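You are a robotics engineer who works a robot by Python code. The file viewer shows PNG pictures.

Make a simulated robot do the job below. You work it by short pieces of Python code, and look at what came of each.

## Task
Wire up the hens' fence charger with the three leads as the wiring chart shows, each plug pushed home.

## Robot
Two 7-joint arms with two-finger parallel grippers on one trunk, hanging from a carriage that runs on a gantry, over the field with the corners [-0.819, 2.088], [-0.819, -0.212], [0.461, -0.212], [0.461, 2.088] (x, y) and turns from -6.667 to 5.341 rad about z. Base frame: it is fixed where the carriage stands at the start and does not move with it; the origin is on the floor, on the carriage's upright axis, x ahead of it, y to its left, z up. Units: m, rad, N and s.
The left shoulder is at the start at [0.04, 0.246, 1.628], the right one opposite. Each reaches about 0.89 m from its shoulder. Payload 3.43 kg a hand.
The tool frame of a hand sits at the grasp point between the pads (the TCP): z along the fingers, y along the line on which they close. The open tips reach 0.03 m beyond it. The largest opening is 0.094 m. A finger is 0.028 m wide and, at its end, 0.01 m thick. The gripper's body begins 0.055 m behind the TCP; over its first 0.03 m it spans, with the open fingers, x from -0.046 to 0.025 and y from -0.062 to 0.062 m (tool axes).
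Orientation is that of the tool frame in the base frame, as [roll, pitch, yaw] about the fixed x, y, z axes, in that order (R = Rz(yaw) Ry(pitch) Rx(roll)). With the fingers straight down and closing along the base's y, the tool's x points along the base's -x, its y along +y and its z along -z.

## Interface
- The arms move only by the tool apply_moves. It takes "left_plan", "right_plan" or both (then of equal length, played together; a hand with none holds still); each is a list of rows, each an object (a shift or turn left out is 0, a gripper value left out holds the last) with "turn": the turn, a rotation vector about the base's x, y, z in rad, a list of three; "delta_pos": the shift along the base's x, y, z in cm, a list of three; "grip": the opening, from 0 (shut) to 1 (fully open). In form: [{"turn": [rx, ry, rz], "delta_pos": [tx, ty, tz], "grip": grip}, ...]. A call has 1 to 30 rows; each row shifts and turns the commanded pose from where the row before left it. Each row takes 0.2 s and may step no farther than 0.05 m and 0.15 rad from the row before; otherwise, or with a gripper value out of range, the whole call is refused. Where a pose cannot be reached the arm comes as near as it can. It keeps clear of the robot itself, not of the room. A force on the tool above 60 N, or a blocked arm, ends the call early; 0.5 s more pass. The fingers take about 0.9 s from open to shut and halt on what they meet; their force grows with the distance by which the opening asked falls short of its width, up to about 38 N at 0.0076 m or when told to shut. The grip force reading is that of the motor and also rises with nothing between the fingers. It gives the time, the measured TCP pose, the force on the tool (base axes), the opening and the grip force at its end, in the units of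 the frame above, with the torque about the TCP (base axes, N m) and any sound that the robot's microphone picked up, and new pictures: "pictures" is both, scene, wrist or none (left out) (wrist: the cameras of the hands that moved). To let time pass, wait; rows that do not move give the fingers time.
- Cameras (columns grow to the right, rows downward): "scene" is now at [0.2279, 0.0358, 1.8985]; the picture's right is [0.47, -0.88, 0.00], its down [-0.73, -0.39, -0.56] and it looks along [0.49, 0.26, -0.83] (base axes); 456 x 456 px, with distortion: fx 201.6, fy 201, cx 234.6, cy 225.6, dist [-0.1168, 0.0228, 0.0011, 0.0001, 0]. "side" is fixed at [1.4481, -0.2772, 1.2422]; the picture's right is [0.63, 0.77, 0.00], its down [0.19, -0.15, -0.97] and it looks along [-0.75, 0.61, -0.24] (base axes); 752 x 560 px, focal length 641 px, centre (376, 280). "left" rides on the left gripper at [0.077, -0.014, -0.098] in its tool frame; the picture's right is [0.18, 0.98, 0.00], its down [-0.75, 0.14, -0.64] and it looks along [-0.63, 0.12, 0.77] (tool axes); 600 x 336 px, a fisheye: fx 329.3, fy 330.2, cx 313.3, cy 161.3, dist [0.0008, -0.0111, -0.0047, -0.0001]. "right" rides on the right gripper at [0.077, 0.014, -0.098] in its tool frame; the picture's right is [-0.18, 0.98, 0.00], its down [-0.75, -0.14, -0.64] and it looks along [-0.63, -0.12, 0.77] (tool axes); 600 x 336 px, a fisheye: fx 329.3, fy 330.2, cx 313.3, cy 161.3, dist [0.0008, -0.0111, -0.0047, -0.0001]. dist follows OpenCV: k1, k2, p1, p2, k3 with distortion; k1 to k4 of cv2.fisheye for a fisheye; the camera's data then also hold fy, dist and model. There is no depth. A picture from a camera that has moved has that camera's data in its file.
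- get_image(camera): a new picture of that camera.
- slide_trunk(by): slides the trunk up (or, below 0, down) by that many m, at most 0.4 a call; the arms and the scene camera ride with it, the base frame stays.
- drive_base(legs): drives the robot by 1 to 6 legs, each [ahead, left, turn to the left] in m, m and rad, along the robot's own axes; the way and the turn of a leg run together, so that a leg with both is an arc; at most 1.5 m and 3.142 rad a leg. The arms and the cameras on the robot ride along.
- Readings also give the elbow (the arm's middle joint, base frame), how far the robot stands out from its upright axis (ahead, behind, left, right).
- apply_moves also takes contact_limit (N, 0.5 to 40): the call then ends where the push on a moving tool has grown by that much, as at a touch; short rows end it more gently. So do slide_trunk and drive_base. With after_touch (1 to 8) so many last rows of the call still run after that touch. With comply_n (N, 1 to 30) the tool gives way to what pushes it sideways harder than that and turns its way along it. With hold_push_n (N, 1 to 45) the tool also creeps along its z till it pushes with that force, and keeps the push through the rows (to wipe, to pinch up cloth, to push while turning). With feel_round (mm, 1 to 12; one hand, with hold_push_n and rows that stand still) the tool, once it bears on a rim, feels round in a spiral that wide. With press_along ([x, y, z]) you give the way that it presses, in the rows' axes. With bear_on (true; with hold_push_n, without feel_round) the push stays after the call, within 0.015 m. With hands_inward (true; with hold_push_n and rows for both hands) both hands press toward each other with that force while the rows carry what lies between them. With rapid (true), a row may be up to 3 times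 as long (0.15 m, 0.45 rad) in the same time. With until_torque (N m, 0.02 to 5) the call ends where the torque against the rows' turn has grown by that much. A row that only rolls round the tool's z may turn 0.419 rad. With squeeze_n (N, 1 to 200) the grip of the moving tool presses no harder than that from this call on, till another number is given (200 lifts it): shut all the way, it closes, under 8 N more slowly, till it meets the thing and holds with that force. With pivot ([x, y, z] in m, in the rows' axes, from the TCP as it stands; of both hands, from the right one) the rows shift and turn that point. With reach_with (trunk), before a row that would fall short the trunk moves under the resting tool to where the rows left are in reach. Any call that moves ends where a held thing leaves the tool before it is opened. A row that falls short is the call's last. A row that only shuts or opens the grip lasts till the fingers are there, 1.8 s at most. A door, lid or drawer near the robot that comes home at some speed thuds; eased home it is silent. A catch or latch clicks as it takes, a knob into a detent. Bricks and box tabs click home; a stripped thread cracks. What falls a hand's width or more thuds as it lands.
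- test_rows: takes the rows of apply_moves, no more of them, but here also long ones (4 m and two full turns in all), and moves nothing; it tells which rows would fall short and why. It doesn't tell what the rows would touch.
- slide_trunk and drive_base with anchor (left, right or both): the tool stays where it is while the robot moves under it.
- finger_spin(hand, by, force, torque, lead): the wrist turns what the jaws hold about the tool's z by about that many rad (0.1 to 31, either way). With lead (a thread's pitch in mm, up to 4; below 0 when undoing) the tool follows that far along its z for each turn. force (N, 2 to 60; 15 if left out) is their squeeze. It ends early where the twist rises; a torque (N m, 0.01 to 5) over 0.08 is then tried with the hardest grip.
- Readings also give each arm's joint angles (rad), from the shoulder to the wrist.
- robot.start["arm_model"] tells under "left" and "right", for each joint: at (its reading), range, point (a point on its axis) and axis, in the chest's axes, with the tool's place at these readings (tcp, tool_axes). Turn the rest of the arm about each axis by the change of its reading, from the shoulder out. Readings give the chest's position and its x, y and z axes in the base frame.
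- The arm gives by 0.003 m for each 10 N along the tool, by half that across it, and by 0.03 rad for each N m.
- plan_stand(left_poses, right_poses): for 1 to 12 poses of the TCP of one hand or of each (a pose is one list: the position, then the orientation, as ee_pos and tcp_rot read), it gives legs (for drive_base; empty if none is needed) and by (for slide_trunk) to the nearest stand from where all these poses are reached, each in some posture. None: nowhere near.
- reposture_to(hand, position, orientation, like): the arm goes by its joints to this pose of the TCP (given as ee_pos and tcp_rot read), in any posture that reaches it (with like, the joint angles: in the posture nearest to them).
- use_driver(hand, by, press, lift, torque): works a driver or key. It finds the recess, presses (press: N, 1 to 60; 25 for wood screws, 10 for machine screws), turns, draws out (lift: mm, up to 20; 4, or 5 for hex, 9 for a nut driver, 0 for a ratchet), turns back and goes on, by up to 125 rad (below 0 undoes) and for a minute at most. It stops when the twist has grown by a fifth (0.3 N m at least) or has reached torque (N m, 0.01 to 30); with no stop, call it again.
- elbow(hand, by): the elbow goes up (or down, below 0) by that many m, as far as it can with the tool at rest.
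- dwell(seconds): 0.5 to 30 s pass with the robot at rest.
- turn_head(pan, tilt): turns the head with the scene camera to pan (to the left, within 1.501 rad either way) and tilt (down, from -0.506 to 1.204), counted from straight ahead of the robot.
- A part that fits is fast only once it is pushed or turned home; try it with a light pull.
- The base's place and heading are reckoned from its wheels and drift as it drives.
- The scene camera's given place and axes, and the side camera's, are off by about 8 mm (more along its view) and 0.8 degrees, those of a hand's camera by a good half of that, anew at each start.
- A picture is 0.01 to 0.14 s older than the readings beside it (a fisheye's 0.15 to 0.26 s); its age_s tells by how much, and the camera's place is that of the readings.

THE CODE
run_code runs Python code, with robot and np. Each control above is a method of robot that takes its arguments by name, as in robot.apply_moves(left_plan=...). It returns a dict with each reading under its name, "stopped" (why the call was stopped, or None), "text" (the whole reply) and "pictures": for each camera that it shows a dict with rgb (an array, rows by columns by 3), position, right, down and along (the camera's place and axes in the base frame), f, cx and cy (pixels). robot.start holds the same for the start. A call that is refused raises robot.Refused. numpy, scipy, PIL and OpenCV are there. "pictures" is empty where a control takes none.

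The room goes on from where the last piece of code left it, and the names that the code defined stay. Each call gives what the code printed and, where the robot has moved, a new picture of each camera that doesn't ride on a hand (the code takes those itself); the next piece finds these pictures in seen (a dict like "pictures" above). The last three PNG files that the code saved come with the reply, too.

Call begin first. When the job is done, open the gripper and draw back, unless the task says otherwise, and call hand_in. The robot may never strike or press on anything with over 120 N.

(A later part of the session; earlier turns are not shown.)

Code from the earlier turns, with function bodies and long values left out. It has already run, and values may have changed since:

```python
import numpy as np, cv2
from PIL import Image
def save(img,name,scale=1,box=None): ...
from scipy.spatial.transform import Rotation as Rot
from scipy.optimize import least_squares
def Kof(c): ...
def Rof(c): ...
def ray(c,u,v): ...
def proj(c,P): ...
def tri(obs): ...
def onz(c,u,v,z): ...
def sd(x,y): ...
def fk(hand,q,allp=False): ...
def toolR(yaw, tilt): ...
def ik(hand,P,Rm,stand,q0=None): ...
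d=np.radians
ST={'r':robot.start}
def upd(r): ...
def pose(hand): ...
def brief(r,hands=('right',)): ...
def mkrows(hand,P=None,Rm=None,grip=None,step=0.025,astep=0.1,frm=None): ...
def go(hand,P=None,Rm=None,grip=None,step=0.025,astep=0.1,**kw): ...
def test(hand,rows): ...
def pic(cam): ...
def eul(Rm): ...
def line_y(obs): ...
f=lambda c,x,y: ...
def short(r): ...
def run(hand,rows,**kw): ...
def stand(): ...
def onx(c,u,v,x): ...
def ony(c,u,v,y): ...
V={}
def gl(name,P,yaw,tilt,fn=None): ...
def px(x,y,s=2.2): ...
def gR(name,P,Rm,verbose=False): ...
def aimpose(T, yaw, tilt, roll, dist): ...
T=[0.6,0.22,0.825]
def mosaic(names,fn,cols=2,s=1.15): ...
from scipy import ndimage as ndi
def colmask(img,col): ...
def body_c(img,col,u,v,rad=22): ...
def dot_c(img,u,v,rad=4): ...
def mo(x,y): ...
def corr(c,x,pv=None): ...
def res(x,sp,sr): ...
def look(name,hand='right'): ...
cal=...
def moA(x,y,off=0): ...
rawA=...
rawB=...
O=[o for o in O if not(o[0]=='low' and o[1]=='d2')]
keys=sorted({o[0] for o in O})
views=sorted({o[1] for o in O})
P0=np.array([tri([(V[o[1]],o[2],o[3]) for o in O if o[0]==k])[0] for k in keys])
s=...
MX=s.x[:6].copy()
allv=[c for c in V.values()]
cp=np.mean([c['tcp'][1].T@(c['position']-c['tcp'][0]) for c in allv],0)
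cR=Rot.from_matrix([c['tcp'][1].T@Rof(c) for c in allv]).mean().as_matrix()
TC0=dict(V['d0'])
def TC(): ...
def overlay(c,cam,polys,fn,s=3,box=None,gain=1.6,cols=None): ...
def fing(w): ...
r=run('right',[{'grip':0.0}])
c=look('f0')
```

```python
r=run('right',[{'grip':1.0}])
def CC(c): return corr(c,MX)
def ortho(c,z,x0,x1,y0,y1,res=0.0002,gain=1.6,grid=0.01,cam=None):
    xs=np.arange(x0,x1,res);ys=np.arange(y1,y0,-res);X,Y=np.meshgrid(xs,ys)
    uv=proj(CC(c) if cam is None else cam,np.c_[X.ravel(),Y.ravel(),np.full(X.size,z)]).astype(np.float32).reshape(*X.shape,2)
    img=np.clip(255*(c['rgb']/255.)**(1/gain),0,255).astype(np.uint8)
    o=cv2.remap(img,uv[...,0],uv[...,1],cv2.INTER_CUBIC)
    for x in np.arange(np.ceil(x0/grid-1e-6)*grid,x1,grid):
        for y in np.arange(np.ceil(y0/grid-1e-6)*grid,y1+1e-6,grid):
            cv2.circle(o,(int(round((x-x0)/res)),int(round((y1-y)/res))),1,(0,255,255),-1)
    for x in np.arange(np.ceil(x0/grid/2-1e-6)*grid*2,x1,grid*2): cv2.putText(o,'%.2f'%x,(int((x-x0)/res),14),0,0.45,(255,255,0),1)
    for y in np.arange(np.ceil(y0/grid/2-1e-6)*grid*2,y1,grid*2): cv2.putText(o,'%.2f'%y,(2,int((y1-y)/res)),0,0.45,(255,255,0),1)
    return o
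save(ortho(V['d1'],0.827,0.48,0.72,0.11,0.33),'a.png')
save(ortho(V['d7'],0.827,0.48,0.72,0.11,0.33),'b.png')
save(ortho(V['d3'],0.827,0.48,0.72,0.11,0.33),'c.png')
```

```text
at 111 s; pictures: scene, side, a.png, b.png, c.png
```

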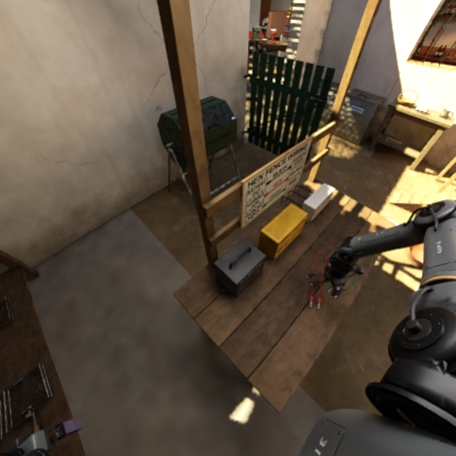

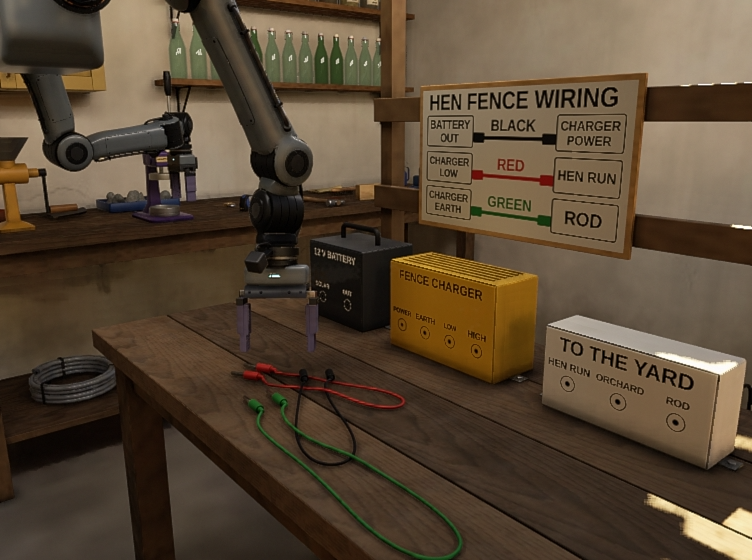

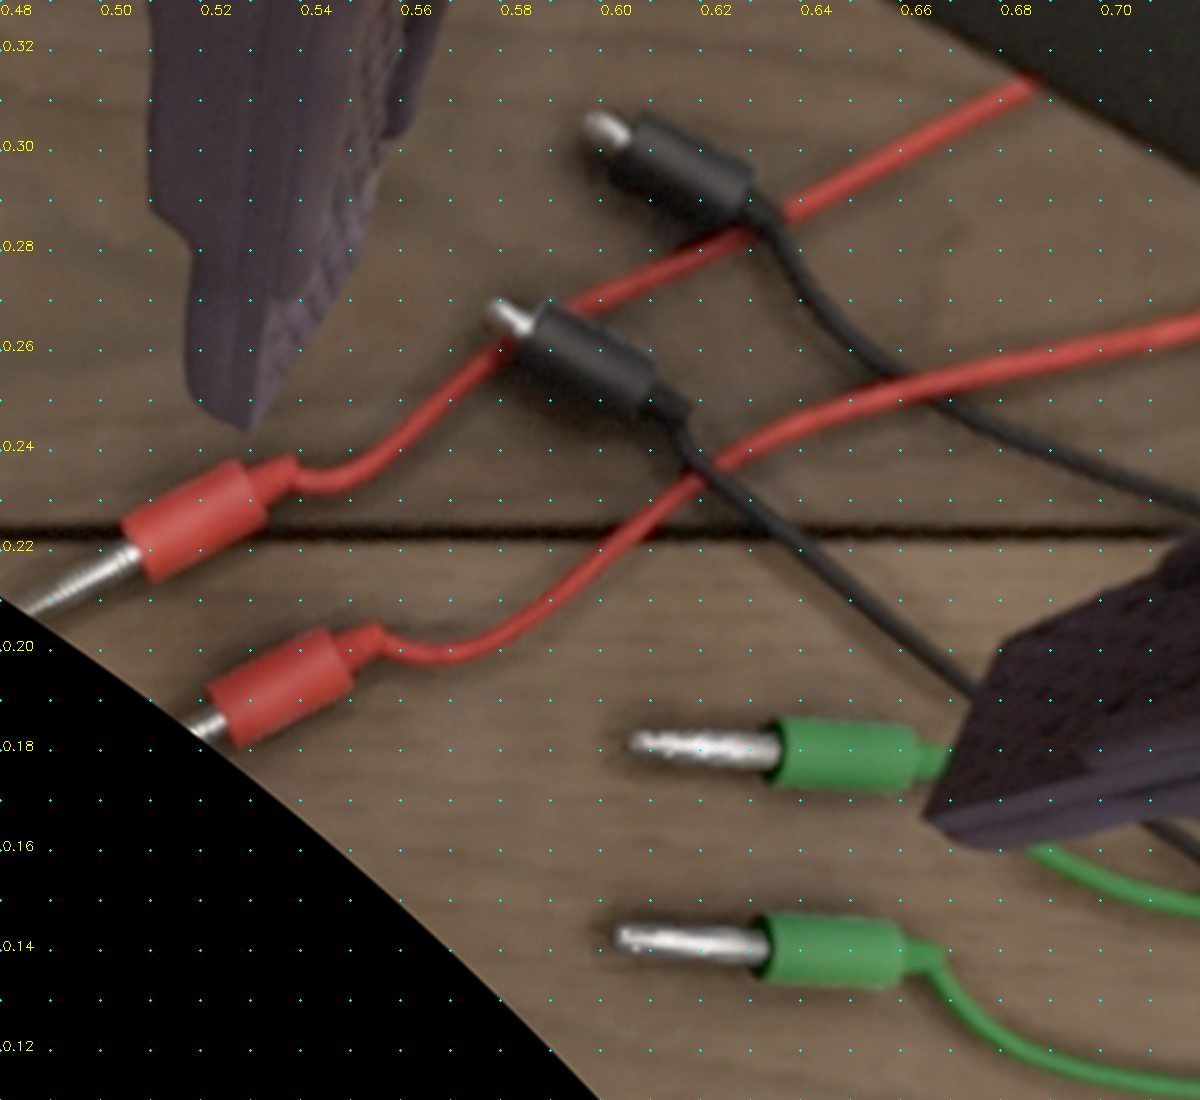

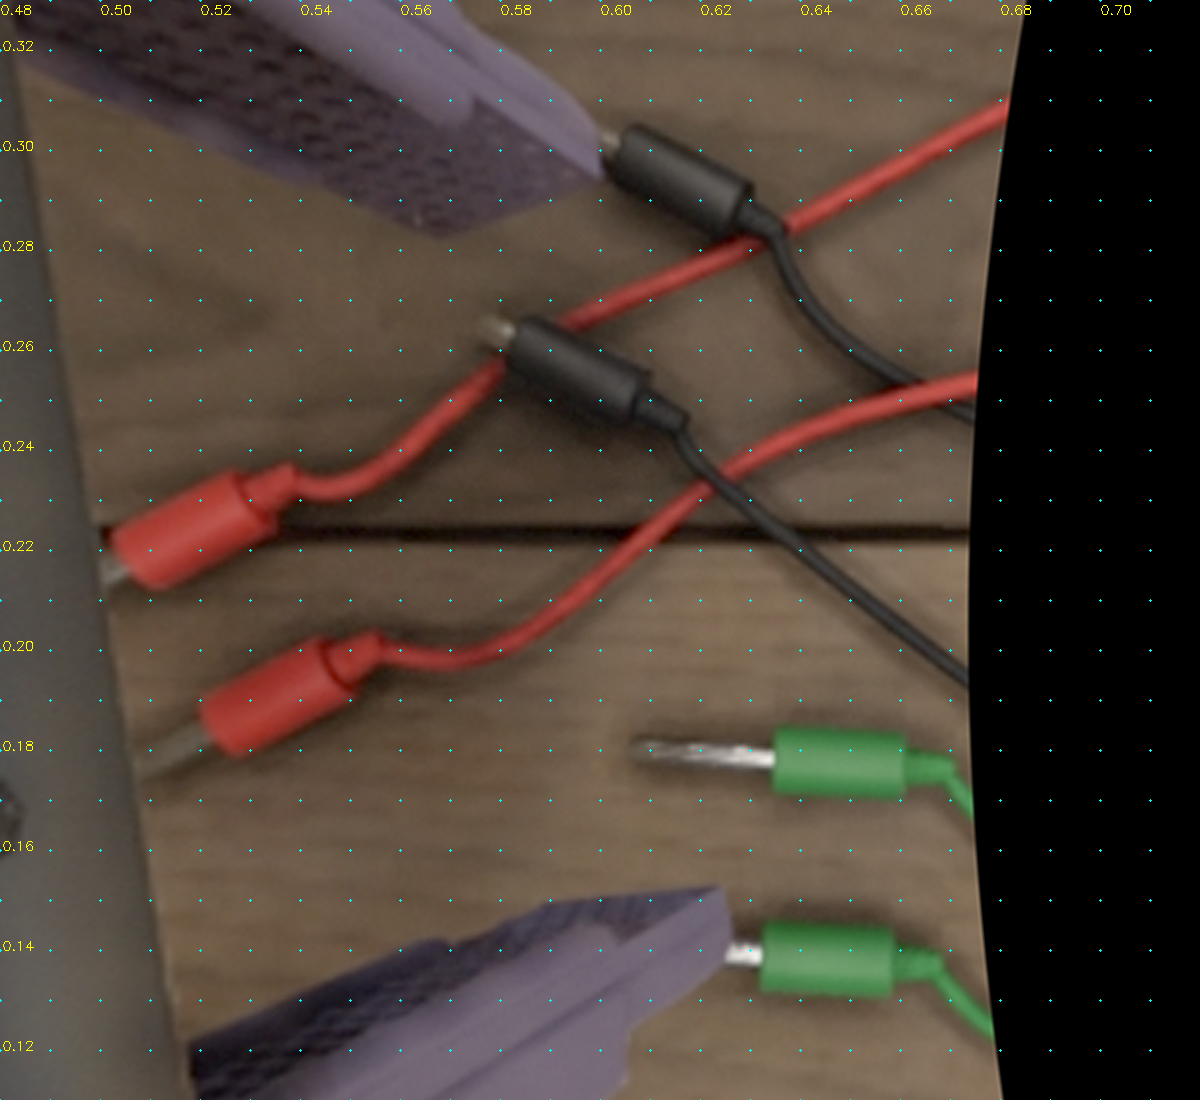

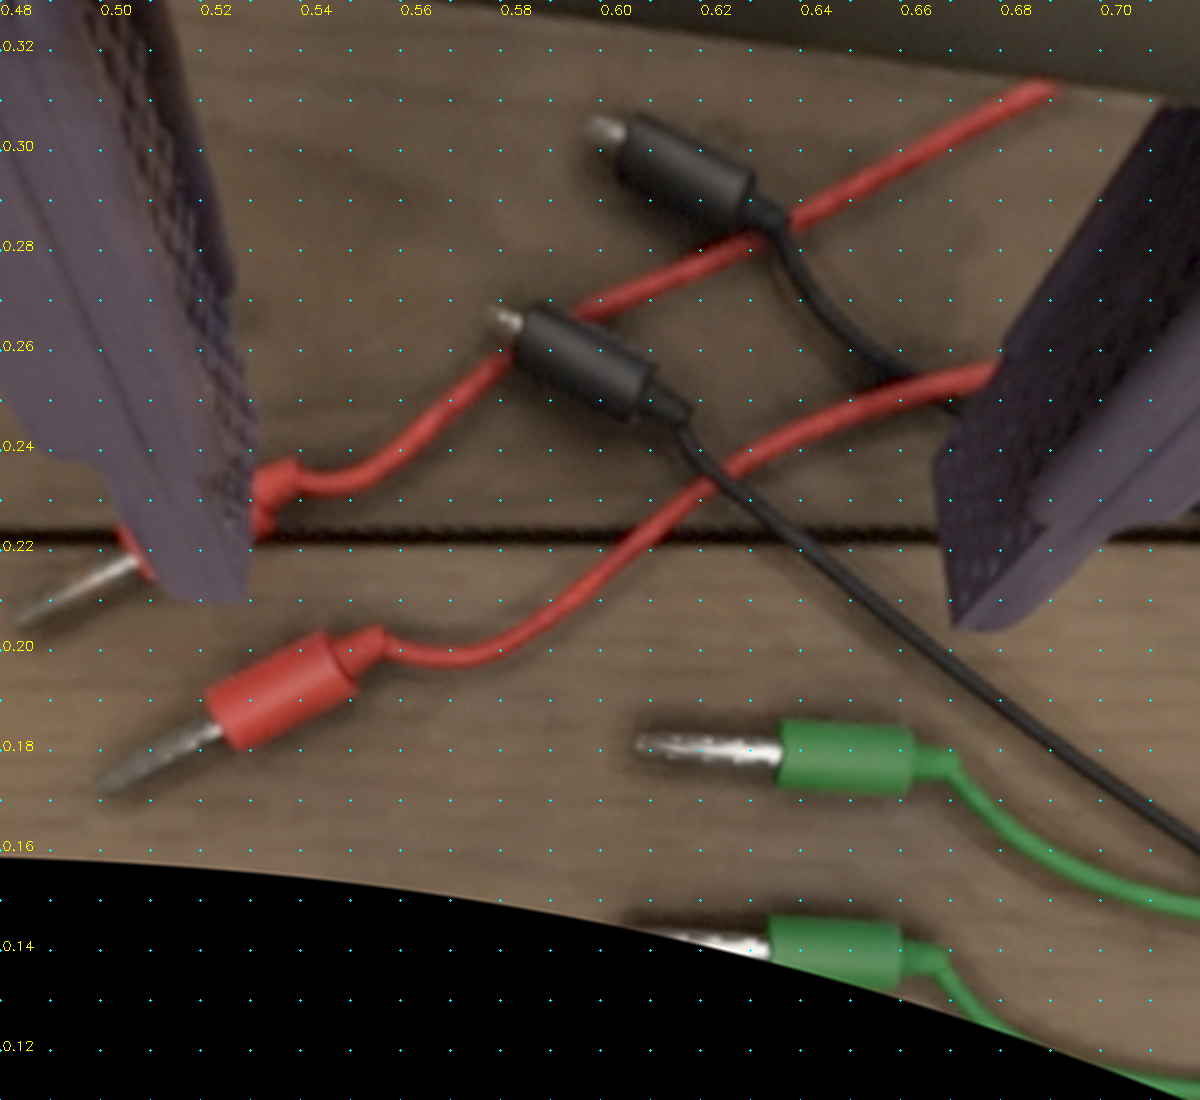

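```python
TH=d(23)
def plugR(yaw,roll=0,th=None):
    # roll (deg) about the plug's axis; at yaw 90 a negative roll lays the wrist toward -x
    a=np.array([np.cos(d(yaw)),np.sin(d(yaw)),0])
    return Rot.from_rotvec(a*d(roll)).as_matrix()@toolR(d(yaw),TH if th is None else th)
print(plugR(90,-62)[:,2])
Ct=np.array([0.001,0,0.029])
def tcp_for(C,Rm): return np.array(C)-Rm@Ct
q0=np.array(ST['r']['right_joint angles'])
jobs={'g2':([0.649,0.179,0.827],178,0),'g1':([0.647,0.139,0.827],178,0),'r1':([0.537,0.193,0.827],206,0),'r2':([0.521,0.226,0.827],206,0),'b1':([0.596,0.256,0.83],150,0),
'out':([0.42,0.47,0.869],90,0),'pow':([0.587,0.47,0.869],90,0),'low':([0.711,0.47,0.869],90,0),'hen':([0.95,0.47,0.869],90,-30),'rod':([1.11,0.47,0.869],90,-62)}
for by in (0.22,0.30):
  for cz in (1.35,1.2,1.06):
    print(by,cz)
    for k,(C,y,ro) in jobs.items():
        if (cz<1.1)!=(k=='rod'): continue
        Rm=plugR(y,ro); q,e,mg=ik('right',tcp_for(C,Rm),Rm,(0.012,by,d(81),cz),q0)
        el=Rot.from_euler('z',d(81)).apply(fk('right',q,True)[2][3])+[0.012,by,cz]
        print('  ',k,q.round(2),round(e,3),round(mg,2),el.round(2))
```

```text
[ 0.8128  0.3907 -0.4322]
0.22 1.35
   g2 [-0.09  1.71 -1.38  1.41 -0.16  0.69 -0.16] 0.0 0.86 [0.6  0.18 1.36]
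   g1 [-0.16  1.71 -1.47  1.4   0.01  0.7  -0.11] 0.0 0.86 [0.6  0.17 1.36]
   r1 [-0.03  1.75 -1.29  1.82 -0.46  0.28 -0.57] 0.0 0.7 [0.6  0.18 1.38]
   r2 [ 0.    1.72 -1.21  1.85 -0.56  0.24 -0.53] 0.0 0.66 [0.6  0.18 1.37]
   b1 [-0.08  1.77 -1.37  1.67  0.05  0.47  0.44] 0.0 0.8 [0.6  0.18 1.39]
   out [ 0.11  1.53 -1.    2.24 -0.35 -0.61  1.63] 0.0 0.27 [0.6  0.19 1.31]
   pow [ 0.17  1.69 -1.08  1.89 -0.26 -0.13  1.54] 0.0 0.62 [0.6  0.18 1.37]
   low [ 0.18  1.63 -1.02  1.49 -0.34  0.2   1.41] 0.0 0.93 [0.6  0.18 1.35]
   hen [ 0.48  1.25 -1.03  0.6  -0.37  0.16  0.77] 0.0 0.57 [0.58 0.25 1.24]
0.22 1.2
   g2 [ 0.26  2.1  -1.52  1.7  -0.44  0.77 -0.29] 0.0 0.47 [0.56 0.14 1.34]
   g1 [ 0.02  2.11 -1.59  1.71 -0.08  0.8  -0.18] 0.0 0.45 [0.56 0.17 1.35]
   r1 [ 0.35  2.16 -1.42  2.12 -0.7   0.41 -0.6 ] 0.0 0.39 [0.55 0.12 1.35]
   r2 [ 0.36  2.12 -1.33  2.16 -0.75  0.38 -0.51] 0.0 0.35 [0.56 0.13 1.34]
   b1 [ 0.31  2.18 -1.52  1.96 -0.21  0.59  0.38] 0.0 0.39 [0.55 0.13 1.36]
   out [ 2.54  2.03 -2.56  2.51 -1.47 -0.44  2.  ] 0.06 0.0 [0.56 0.12 1.07]
   pow [ 0.78  1.97 -1.25  2.14 -0.66 -0.01  1.64] 0.0 0.38 [0.57 0.11 1.28]
   low [ 0.6   1.9  -1.13  1.72 -0.63  0.27  1.45] 0.0 0.66 [0.58 0.13 1.28]
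   hen [ 0.31  1.62 -0.79  1.05 -0.53  0.1   0.93] 0.0 0.93 [0.6  0.19 1.2 ]
0.22 1.06
   rod [ 1.24  1.34 -1.42  0.36 -0.31  0.07  0.32] 0.001 0.32 [0.6  0.27 1.03]
0.3 1.35
   g2 [-0.23  1.68 -1.54  1.35  0.19  0.72 -0.06] 0.0 0.88 [0.6  0.25 1.36]
   g1 [-0.3   1.64 -1.62  1.29  0.37  0.73 -0.  ] 0.0 0.85 [0.6  0.24 1.34]
   r1 [-0.14  1.78 -1.45  1.81 -0.2   0.3  -0.62] 0.0 0.7 [0.6  0.26 1.39]
   r2 [-0.1   1.78 -1.39  1.87 -0.3   0.25 -0.59] 0.0 0.65 [0.6  0.26 1.39]
   b1 [-0.2   1.76 -1.53  1.63  0.33  0.5   0.45] 0.0 0.81 [0.6  0.26 1.38]
   out [-0.01  1.69 -1.23  2.34  0.09 -0.6   1.41] 0.0 0.17 [0.6  0.26 1.36]
   pow [ 0.07  1.83 -1.27  1.98  0.04 -0.1   1.5 ] 0.0 0.53 [0.59 0.25 1.41]
   low [ 0.1   1.77 -1.24  1.59 -0.02  0.24  1.49] 0.0 0.8 [0.6  0.25 1.39]
   hen [ 0.09  1.41 -0.95  0.81 -0.13  0.21  1.01] 0.0 0.77 [0.59 0.27 1.27]
0.3 1.2
   g2 [-0.16  2.08 -1.67  1.66  0.24  0.82 -0.08] 0.0 0.48 [0.57 0.27 1.34]
   g1 [-0.24  2.03 -1.78  1.61  0.45  0.81 -0.03] 0.0 0.54 [0.58 0.27 1.32]
   r1 [ 0.05  2.23 -1.57  2.12 -0.3   0.43 -0.69] 0.0 0.34 [0.54 0.25 1.38]
   r2 [ 0.25  2.22 -1.54  2.17 -0.52  0.38 -0.66] 0.0 0.34 [0.54 0.21 1.38]
   b1 [-0.18  2.18 -1.63  1.92  0.43  0.62  0.47] 0.0 0.39 [0.56 0.28 1.36]
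   out [ 2.22  2.35 -2.18  2.51 -1.47 -0.27  1.62] 0.388 0.0 [0.49 0.1  1.05]
   pow [ 0.89  2.18 -1.49  2.23 -0.55  0.03  1.49] 0.0 0.28 [0.53 0.13 1.31]
   low [ 0.77  2.07 -1.41  1.82 -0.53  0.31  1.37] 0.0 0.5 [0.56 0.16 1.3 ]
   hen [ 0.32  1.81 -1.19  1.19 -0.19  0.21  1.17] 0.0 0.75 [0.59 0.24 1.25]
0.3 1.06
   rod [ 0.31  1.6  -0.79  0.65 -0.17  0.09  0.59] 0.0 0.62 [0.6  0.27 1.06]
at 111 s; pictures: none, as the robot has not moved
```

```python
r=go('right',[0.62,0.15,1.08],toolR(d(100),d(10))); brief(r)
bx,by,h=ST['r']['robot x, y, heading']
Rb=np.array([[np.cos(h),np.sin(h)],[-np.sin(h),np.cos(h)]])
dl=Rb@np.array([-0.005-bx,0.30-by])
r=upd(robot.drive_base(legs=[[0,0,d(81)-h]])); brief(r,()); 
bx,by,h=ST['r']['robot x, y, heading']
Rb=np.array([[np.cos(h),np.sin(h)],[-np.sin(h),np.cos(h)]])
dl=Rb@np.array([0.008-bx,0.30-by])
r=upd(robot.drive_base(legs=[[dl[0],dl[1],0]])); brief(r,('left','right')); print(r['robot x, y, heading'],stand())
r=upd(robot.turn_head(pan=0.6,tilt=1.1)); save(r['pictures']['scene'],'a.png',2)
r=upd(robot.turn_head(pan=-1.35,tilt=0.95))
```

```text
right pos [0.6198, 0.1514, 1.079] rot [-3.141, 0.174, -1.399] F [0.4, 0.4, -1.2] T [0.02, 0.02, 0.01] w 0.0942 gf 0.0 q [0.304, 2.04, -1.696, 1.93, -0.021, 0.131, 1.358] elb [0.5601, 0.0551, 1.617]
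stopped: None clock 112.6
  >> right joints allow a turn about the tool's z of: [1.745, -4.538]
  >> stops so far: 4
stopped: None clock 113.9
  >> stops so far: 4
left pos [-0.3183, 0.8175, 1.0429] rot [-3.139, 0.001, -1.738] F [-0.3, 0.2, -0.3] T [-0.03, -0.04, 0.02] w 0.0939 gf 0.0 q [0.141, 0.195, 0.124, 1.642, 0.641, -1.866, -0.771] elb [-0.2864, 0.4748, 1.1749]
right pos [0.6393, 0.2952, 1.0795] rot [-3.139, 0.174, -1.575] F [0.2, 1.0, 0.4] T [0.01, 0.01, 0.02] w 0.0942 gf 0.1 q [0.302, 2.04, -1.695, 1.93, -0.023, 0.131, 1.356] elb [0.5626, 0.2138, 1.6178]
stopped: None clock 116.0
  >> stops so far: 4
[0.0038, 0.3055, 1.402] (0.0061, 0.3055, np.float64(1.4055490122173944), 1.4988)
at 120 s; pictures: scene, side, a.png
```

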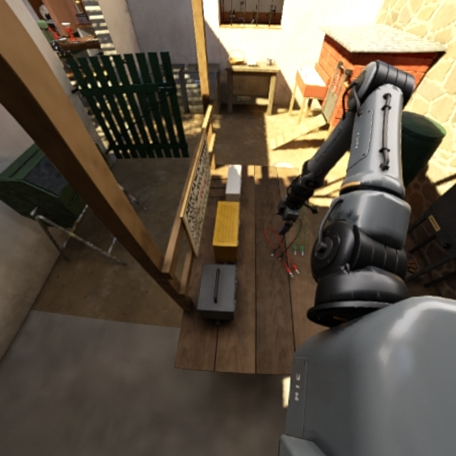

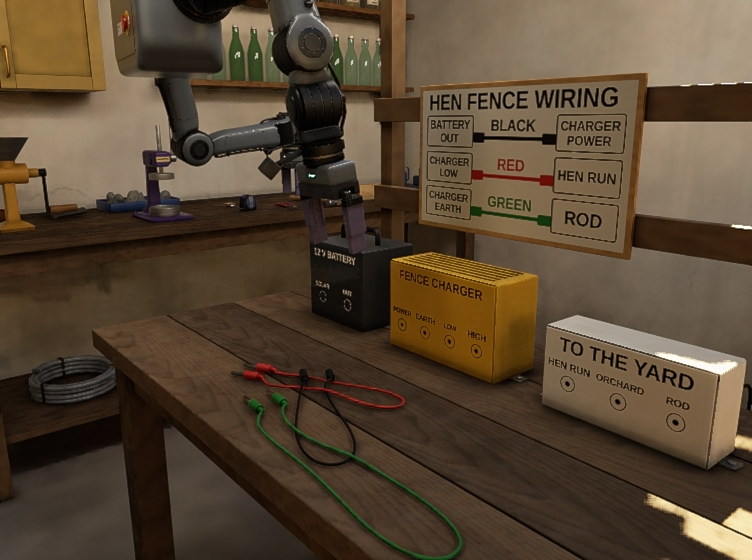

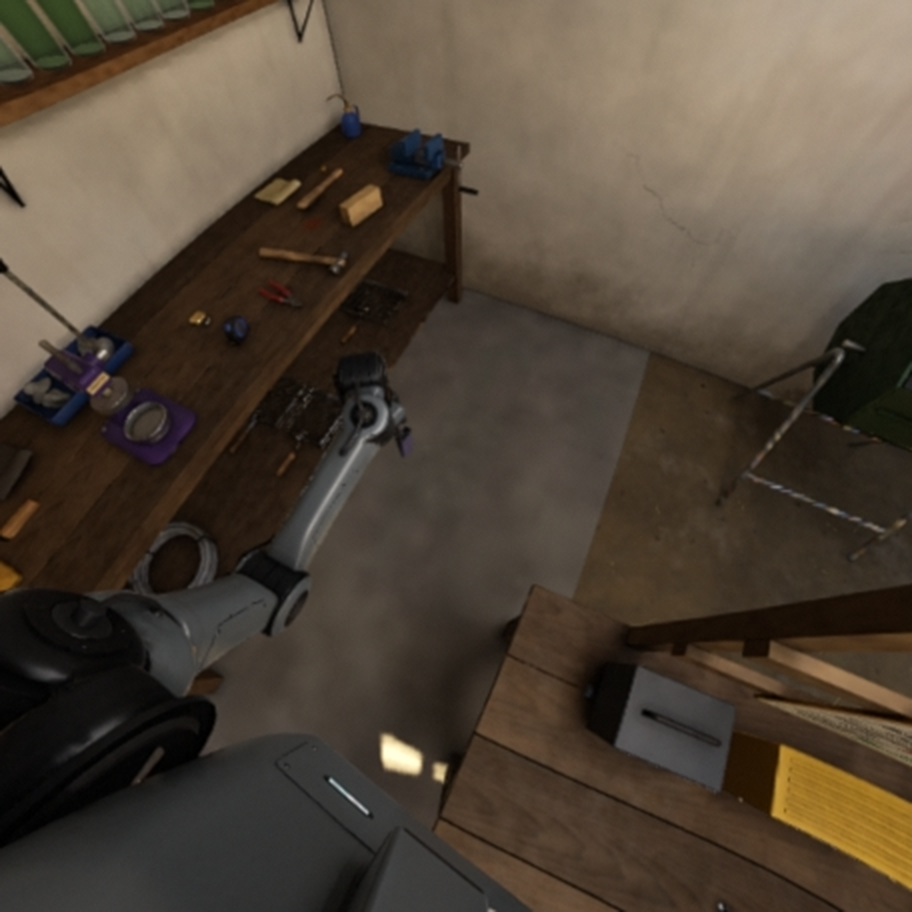

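```python
r=upd(robot.slide_trunk(by=-0.12)); brief(r); print(stand())
names=[]
for i,(P,yaw,tilt) in enumerate([([0.68,0.36,0.91],90,23),([0.60,0.39,0.89],90,25),([0.52,0.37,0.92],90,20),([0.42,0.38,0.89],90,25),([0.50,0.37,0.89],120,28),([0.56,0.37,0.9],60,25),([0.74,0.37,0.9],115,25),([0.78,0.37,0.9],70,25)]):
    gR('e%d'%i,P,toolR(d(yaw),d(tilt))); names.append('e%d'%i)
mosaic(names,'a.png',2,1); brief(ST['r'])
```

```text
right pos [0.6393, 0.2954, 0.9614] rot [-3.139, 0.174, -1.575] F [0.0, -0.2, -0.7] T [0.01, 0.0, 0.01] w 0.0942 gf 0.1 q [0.304, 2.042, -1.695, 1.932, -0.024, 0.133, 1.354] elb [0.5577, 0.2133, 1.4957]
stopped: None clock 122.2
  >> stops so far: 4
(0.007, 0.3066, np.float64(1.4054503782994818), 1.3776)
right pos [0.7802, 0.3696, 0.8976] rot [-3.136, 0.441, -1.922] F [-0.5, -0.1, -0.1] T [0.03, 0.03, -0.02] w 0.0942 gf 0.1 q [0.386, 1.705, -1.752, 1.36, 0.237, 0.255, 1.794] elb [0.5889, 0.2401, 1.3867]
stopped: None clock 140.3
  >> stops so far: 4
at 140 s; pictures: scene, side, a.png
```

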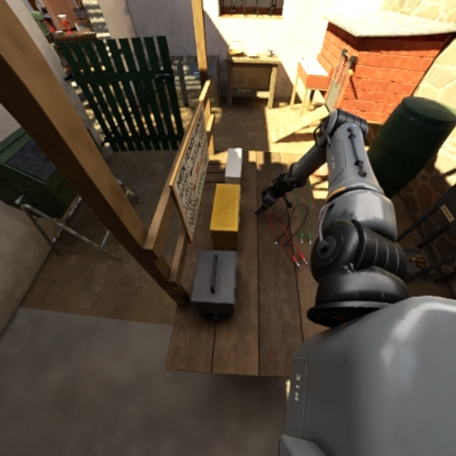

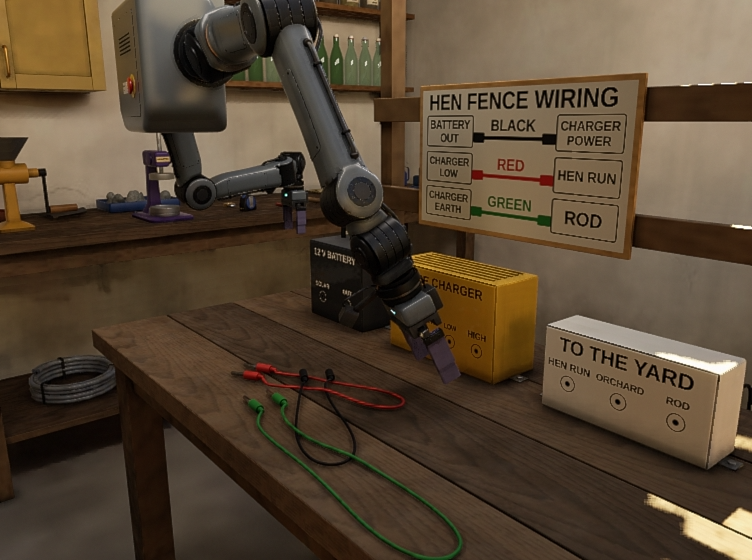

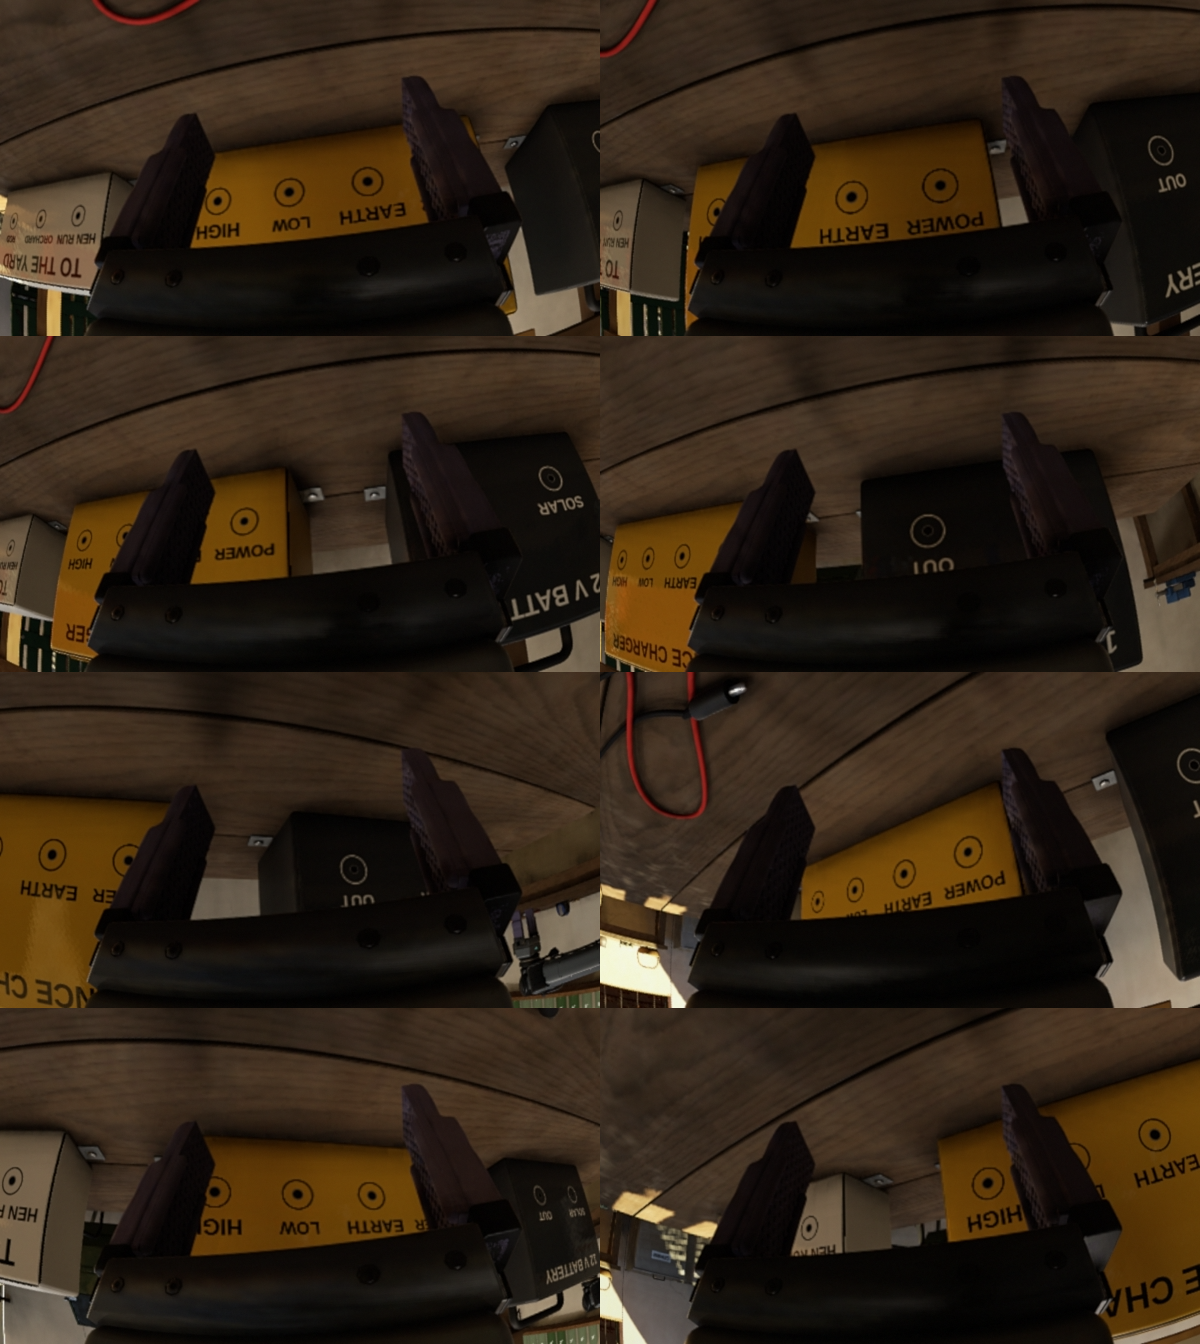

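```python
def faceimg(c,cam,P,half=0.022,res=0.0002):
    g=np.arange(-half,half+1e-9,res);X,Z=np.meshgrid(g,-g)
    uv=proj(cam,np.c_[P[0]+X.ravel(),np.full(X.size,P[1]),P[2]+Z.ravel()]).astype(np.float32).reshape(*X.shape,2)
    return cv2.remap(c['rgb'],uv[...,0],uv[...,1],cv2.INTER_CUBIC),g
def ring(c,cam,P,sign=-1,search=0.005,Rr=None):
    # centre of the printed ring, on the plane y=P[1]
    im,g=faceimg(c,cam,P); G=np.log(im.astype(float).sum(2)+20); res=g[1]-g[0]; n=len(g)//2
    an=np.linspace(0,2*np.pi,90,endpoint=False)
    def sc(p):
        f=lambda rr: ndi.map_coordinates(G,[n-(p[1]+rr*np.sin(an))/res,n+(p[0]+rr*np.cos(an))/res],order=1,mode='nearest')
        a=sign*(f(p[2])-f(p[2]-0.002));b=sign*(f(p[2])-f(p[2]+0.002))
        return -np.mean(np.clip(np.minimum(a,b)*0.5+0.25*(a+b),-0.1,1.0))
    cand=[(x,z,rr) for x in np.arange(-search,search+1e-9,0.0005) for z in np.arange(-search,search+1e-9,0.0005) for rr in ([0.0105,0.0115,0.0125] if Rr is None else [Rr])]
    b=min(cand,key=sc)
    from scipy.optimize import minimize
    o=minimize(lambda p:sc(p*1e-3),np.array(b)*1e3,method='Nelder-Mead',options=dict(xatol=0.01,fatol=1e-5,initial_simplex=np.array(b)*1e3+np.vstack([np.zeros(3),0.3*np.eye(3)])))
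    p=o.x*1e-3; return np.array([P[0]+p[0],P[1],P[2]+p[1]]),p[2],-o.fun
def me(x,y): return ('e%d'%(2*(y//336)+x//600),x%600,y%336)
rawE={'pow':[(940,185),(244,521),(968,852)],'earth':[(367,181),(851,197),(682,556),(52,854),(904,874),(371,1195),(1155,1135)],
'low':[(289,192),(647,558),(855,890),(297,1194)],'high':[(217,201),(84,540),(817,902),(988,1183)],'out':[(1160,150),(928,531),(353,869),(540,1196)],'hen':[(78,215),(12,1180),(809,1228)]}
SO={};SK={}
for k,l in rawE.items():
    ob=[]
    for p in l:
        n,u,v=me(*p); cam=CC(V[n]); P=ony(cam,u,v,0.482)
        Q,rr,scv=ring(V[n],cam,P,1 if k=='out' else -1,0.003); uv=proj(cam,Q); ob.append((n,*uv)); print(k,n,Q,round(rr,4),round(scv,2))
    SO[k]=ob; SK[k],e=tri([(CC(V[n]),u,v) for n,u,v in ob]); print('==>',k,SK[k],e)
ims=[faceimg(V[n],CC(V[n]),SK[k],res=0.00015)[0] for k,n in [('pow','e1'),('earth','e1'),('low','e0'),('out','e3')]]
save(np.clip(255*(np.hstack(ims)/255.)**0.5,0,255),'a.png')
```

```text
pow e1 [0.5883 0.482  0.8698] 0.0114 0.82
pow e2 [0.5879 0.482  0.8703] 0.0114 0.69
pow e5 [0.5879 0.482  0.8691] 0.0114 0.73
==> pow [0.5884 0.4834 0.8691] [0.0002 0.0005 0.0006]
earth e0 [0.6496 0.482  0.8696] 0.0114 0.74
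earth e1 [0.6497 0.482  0.8697] 0.0114 0.75
earth e3 [0.6465 0.482  0.8693] 0.0113 0.49
earth e4 [0.6482 0.482  0.8694] 0.0113 0.84
earth e5 [0.6494 0.482  0.869 ] 0.0114 0.59
earth e6 [0.6513 0.482  0.8695] 0.0114 0.67
earth e7 [0.6491 0.482  0.8688] 0.0115 0.85
==> earth [0.6496 0.4837 0.8687] [0.0002 0.0008 0.0007 0.0005 0.001  0.0007 0.0011]
low e0 [0.7109 0.482  0.8696] 0.0114 0.74
low e3 [0.7074 0.482  0.8693] 0.0113 0.37
low e5 [0.7108 0.482  0.8689] 0.0113 0.49
low e6 [0.7127 0.482  0.8696] 0.0114 0.74
==> low [0.7119 0.4843 0.8685] [0.0004 0.0007 0.001  0.0003]
high e0 [0.7723 0.482  0.8695] 0.0113 0.63
high e2 [0.7717 0.482  0.8698] 0.0113 0.44
high e5 [0.7723 0.482  0.8689] 0.0113 0.3
high e7 [0.7728 0.482  0.8687] 0.0114 0.75
==> high [0.7729 0.4827 0.8689] [0.0003 0.0005 0.0003 0.0005]
out e1 [0.4171 0.482  0.87  ] 0.0115 1.0
out e3 [0.4144 0.482  0.8696] 0.0115 1.0
out e4 [0.4164 0.482  0.8692] 0.0115 1.0
out e6 [0.4181 0.482  0.8691] 0.0114 0.41
==> out [0.4148 0.4845 0.8686] [0.0005 0.0002 0.0002 0.0005]
hen e0 [0.9472 0.482  0.8692] 0.0112 0.41
hen e6 [0.9484 0.482  0.87  ] 0.0113 0.76
hen e7 [0.9488 0.482  0.8685] 0.0114 0.49
==> hen [0.9508 0.4845 0.8682] [0.0003 0.0007 0.0007]
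at 140 s; pictures: a.png
```

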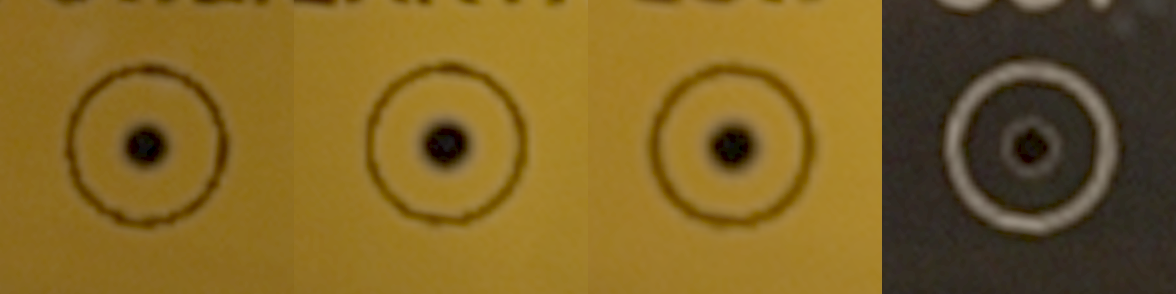

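```python
def goC(C,Rm,step=0.025,astep=0.1,grip=None,Cin=None,**kw):
    Cin=Ct if Cin is None else Cin
    rows=mkrows('right',np.array(C)-Rm@Cin,Rm,grip,step,astep)
    t=robot.test_rows(right_plan=rows[:30])['text']
    if 'every row' not in t: raise RuntimeError(t)
    r=run('right',rows,**kw)
    if r['stopped'] or short(r): brief(r); raise RuntimeError('stopped')
    return r
def trunk_to(cz,anchor='right'):
    kw={'anchor':anchor} if anchor else {}
    r=upd(robot.slide_trunk(by=cz-stand()[3],**kw))
    if r['stopped']: brief(r); raise RuntimeError('stopped')
    return r
brief(goC([0.88,0.36,0.95],plugR(90,-35),grip=0.4))
brief(trunk_to(1.2)); print(stand())
brief(goC([0.98,0.38,0.92],plugR(90,-62)))
save(look('h0'),'a.png',2)
```

```text
right pos [0.8637, 0.3495, 0.9731] rot [-2.498, 0.325, -1.331] F [0.7, -0.7, -0.4] T [0.0, -0.03, 0.02] w 0.0373 gf 0.1 q [0.367, 1.822, -1.749, 1.408, 0.342, -0.07, 1.243] elb [0.582, 0.2259, 1.4238]
stopped: None clock 142.2
  >> right joints allow a turn about the tool's z of: [1.92, -4.538]
  >> stops so far: 4
right pos [0.8652, 0.3508, 0.9752] rot [-2.498, 0.327, -1.334] F [0.1, 0.3, 0.8] T [0.02, -0.04, 0.05] w 0.0373 gf 0.1 q [0.358, 2.241, -1.546, 1.665, 0.154, 0.096, 1.251] elb [0.5242, 0.1964, 1.379]
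stopped: None clock 145.4
  >> stops so far: 4
(0.0064, 0.3068, np.float64(1.4055490122173944), 1.203)
right pos [0.9549, 0.3732, 0.9316] rot [-2.024, 0.183, -1.211] F [0.8, 0.5, -0.1] T [-0.01, 0.0, 0.0] w 0.0373 gf 0.1 q [0.4, 1.908, -1.653, 1.368, 0.41, -0.34, 1.021] elb [0.5753, 0.2158, 1.2812]
stopped: None clock 146.8
  >> right joints allow a turn about the tool's z of: [3.84, -4.887]
  >> stops so far: 4
at 147 s; pictures: scene, side, a.png
```

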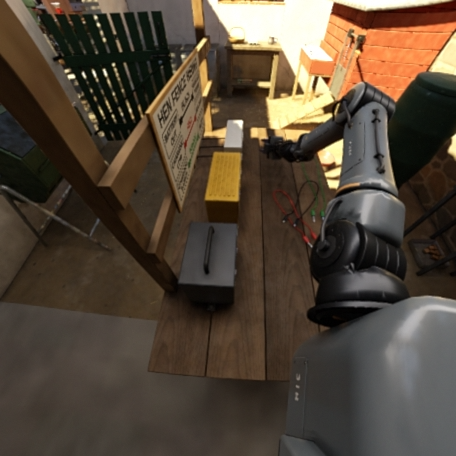

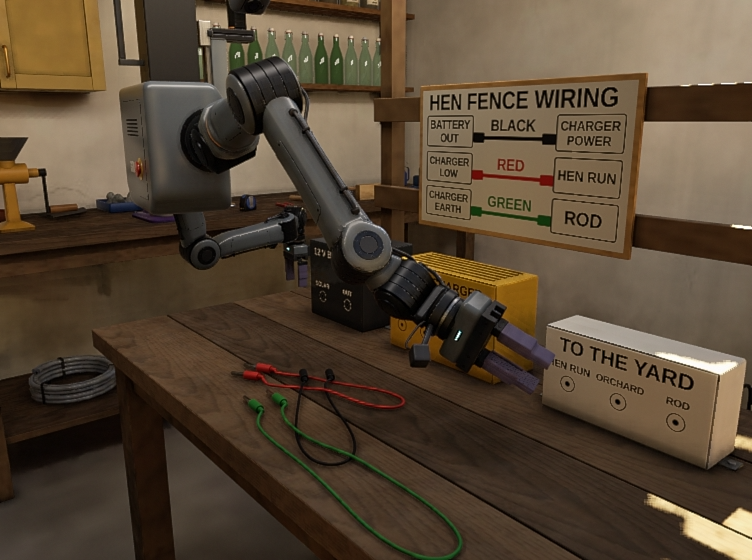

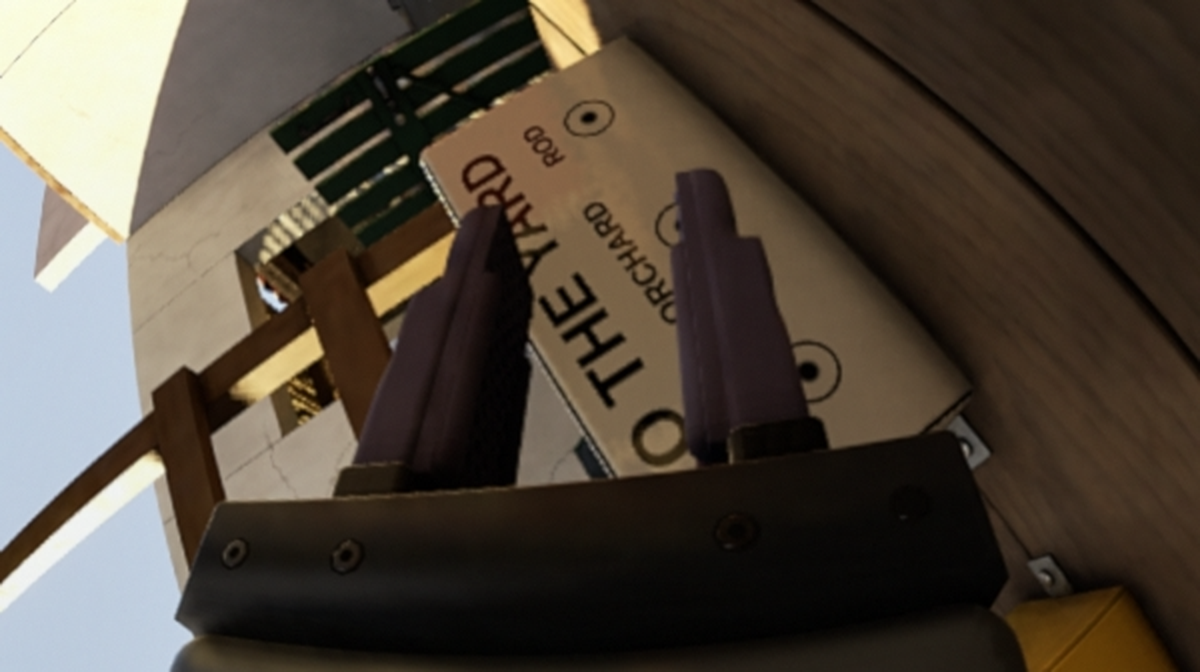

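```python
brief(trunk_to(1.07)); print(stand())
RR=plugR(90,-62)
brief(goC([1.04,0.40,0.90],RR)); look('h1')
brief(goC([1.11,0.41,0.875],RR)); look('h2')
brief(goC([1.07,0.43,0.885],RR)); look('h3')
brief(goC([1.11,0.44,0.872],RR)); look('h4')
mosaic(['h1','h2','h3','h4'],'a.png',2,1.2)
test('right',mkrows('right',tcp_for([1.114,0.48,0.866],RR),RR,step=0.005))
```

```text
right pos [0.9554, 0.3729, 0.9322] rot [-2.024, 0.185, -1.213] F [-0.3, -0.2, -0.2] T [0.0, -0.03, 0.01] w 0.0373 gf 0.1 q [0.387, 2.196, -1.484, 1.524, 0.244, -0.208, 1.054] elb [0.5319, 0.1923, 1.2346]
stopped: None clock 150.0
  >> stops so far: 4
(0.0062, 0.3073, np.float64(1.4054503782994818), 1.0745)
right pos [1.0157, 0.3898, 0.9132] rot [-2.024, 0.185, -1.211] F [0.0, 0.5, -0.1] T [0.0, 0.0, 0.0] w 0.0373 gf 0.1 q [0.372, 1.998, -1.405, 1.21, 0.185, -0.086, 1.051] elb [0.5657, 0.2157, 1.1777]
stopped: None clock 150.9
  >> right joints allow a turn about the tool's z of: [3.665, -5.236]
  >> stops so far: 4
right pos [1.0873, 0.3989, 0.8861] rot [-2.024, 0.185, -1.213] F [-1.2, 0.2, 0.6] T [-0.01, 0.01, 0.04] w 0.0373 gf 0.0 q [0.347, 1.655, -1.19, 0.623, 0.082, 0.185, 0.902] elb [0.5937, 0.2618, 1.0785]
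stopped: None clock 152.9
  >> right joints allow a turn about the tool's z of: [2.269, -4.887]
  >> stops so far: 4
right pos [1.0462, 0.4171, 0.8988] rot [-2.023, 0.178, -1.215] F [-0.3, -0.2, -0.2] T [-0.02, -0.01, 0.02] w 0.0373 gf 0.1 q [0.344, 1.85, -1.262, 1.005, 0.091, -0.021, 0.979] elb [0.5825, 0.2365, 1.1361]
stopped: None clock 154.4
  >> right joints allow a turn about the tool's z of: [3.665, -5.236]
  >> stops so far: 4
right pos [1.0863, 0.4279, 0.8843] rot [-2.027, 0.187, -1.21] F [-0.4, 0.2, -0.2] T [0.0, -0.03, 0.03] w 0.0373 gf 0.0 q [0.344, 1.611, -0.981, 0.613, -0.054, 0.166, 0.721] elb [0.5941, 0.2706, 1.0677]
stopped: None clock 155.8
  >> right joints allow a turn about the tool's z of: [2.269, -4.887]
  >> stops so far: 4
every row is in reach
at 156 s; pictures: scene, side, a.png
```

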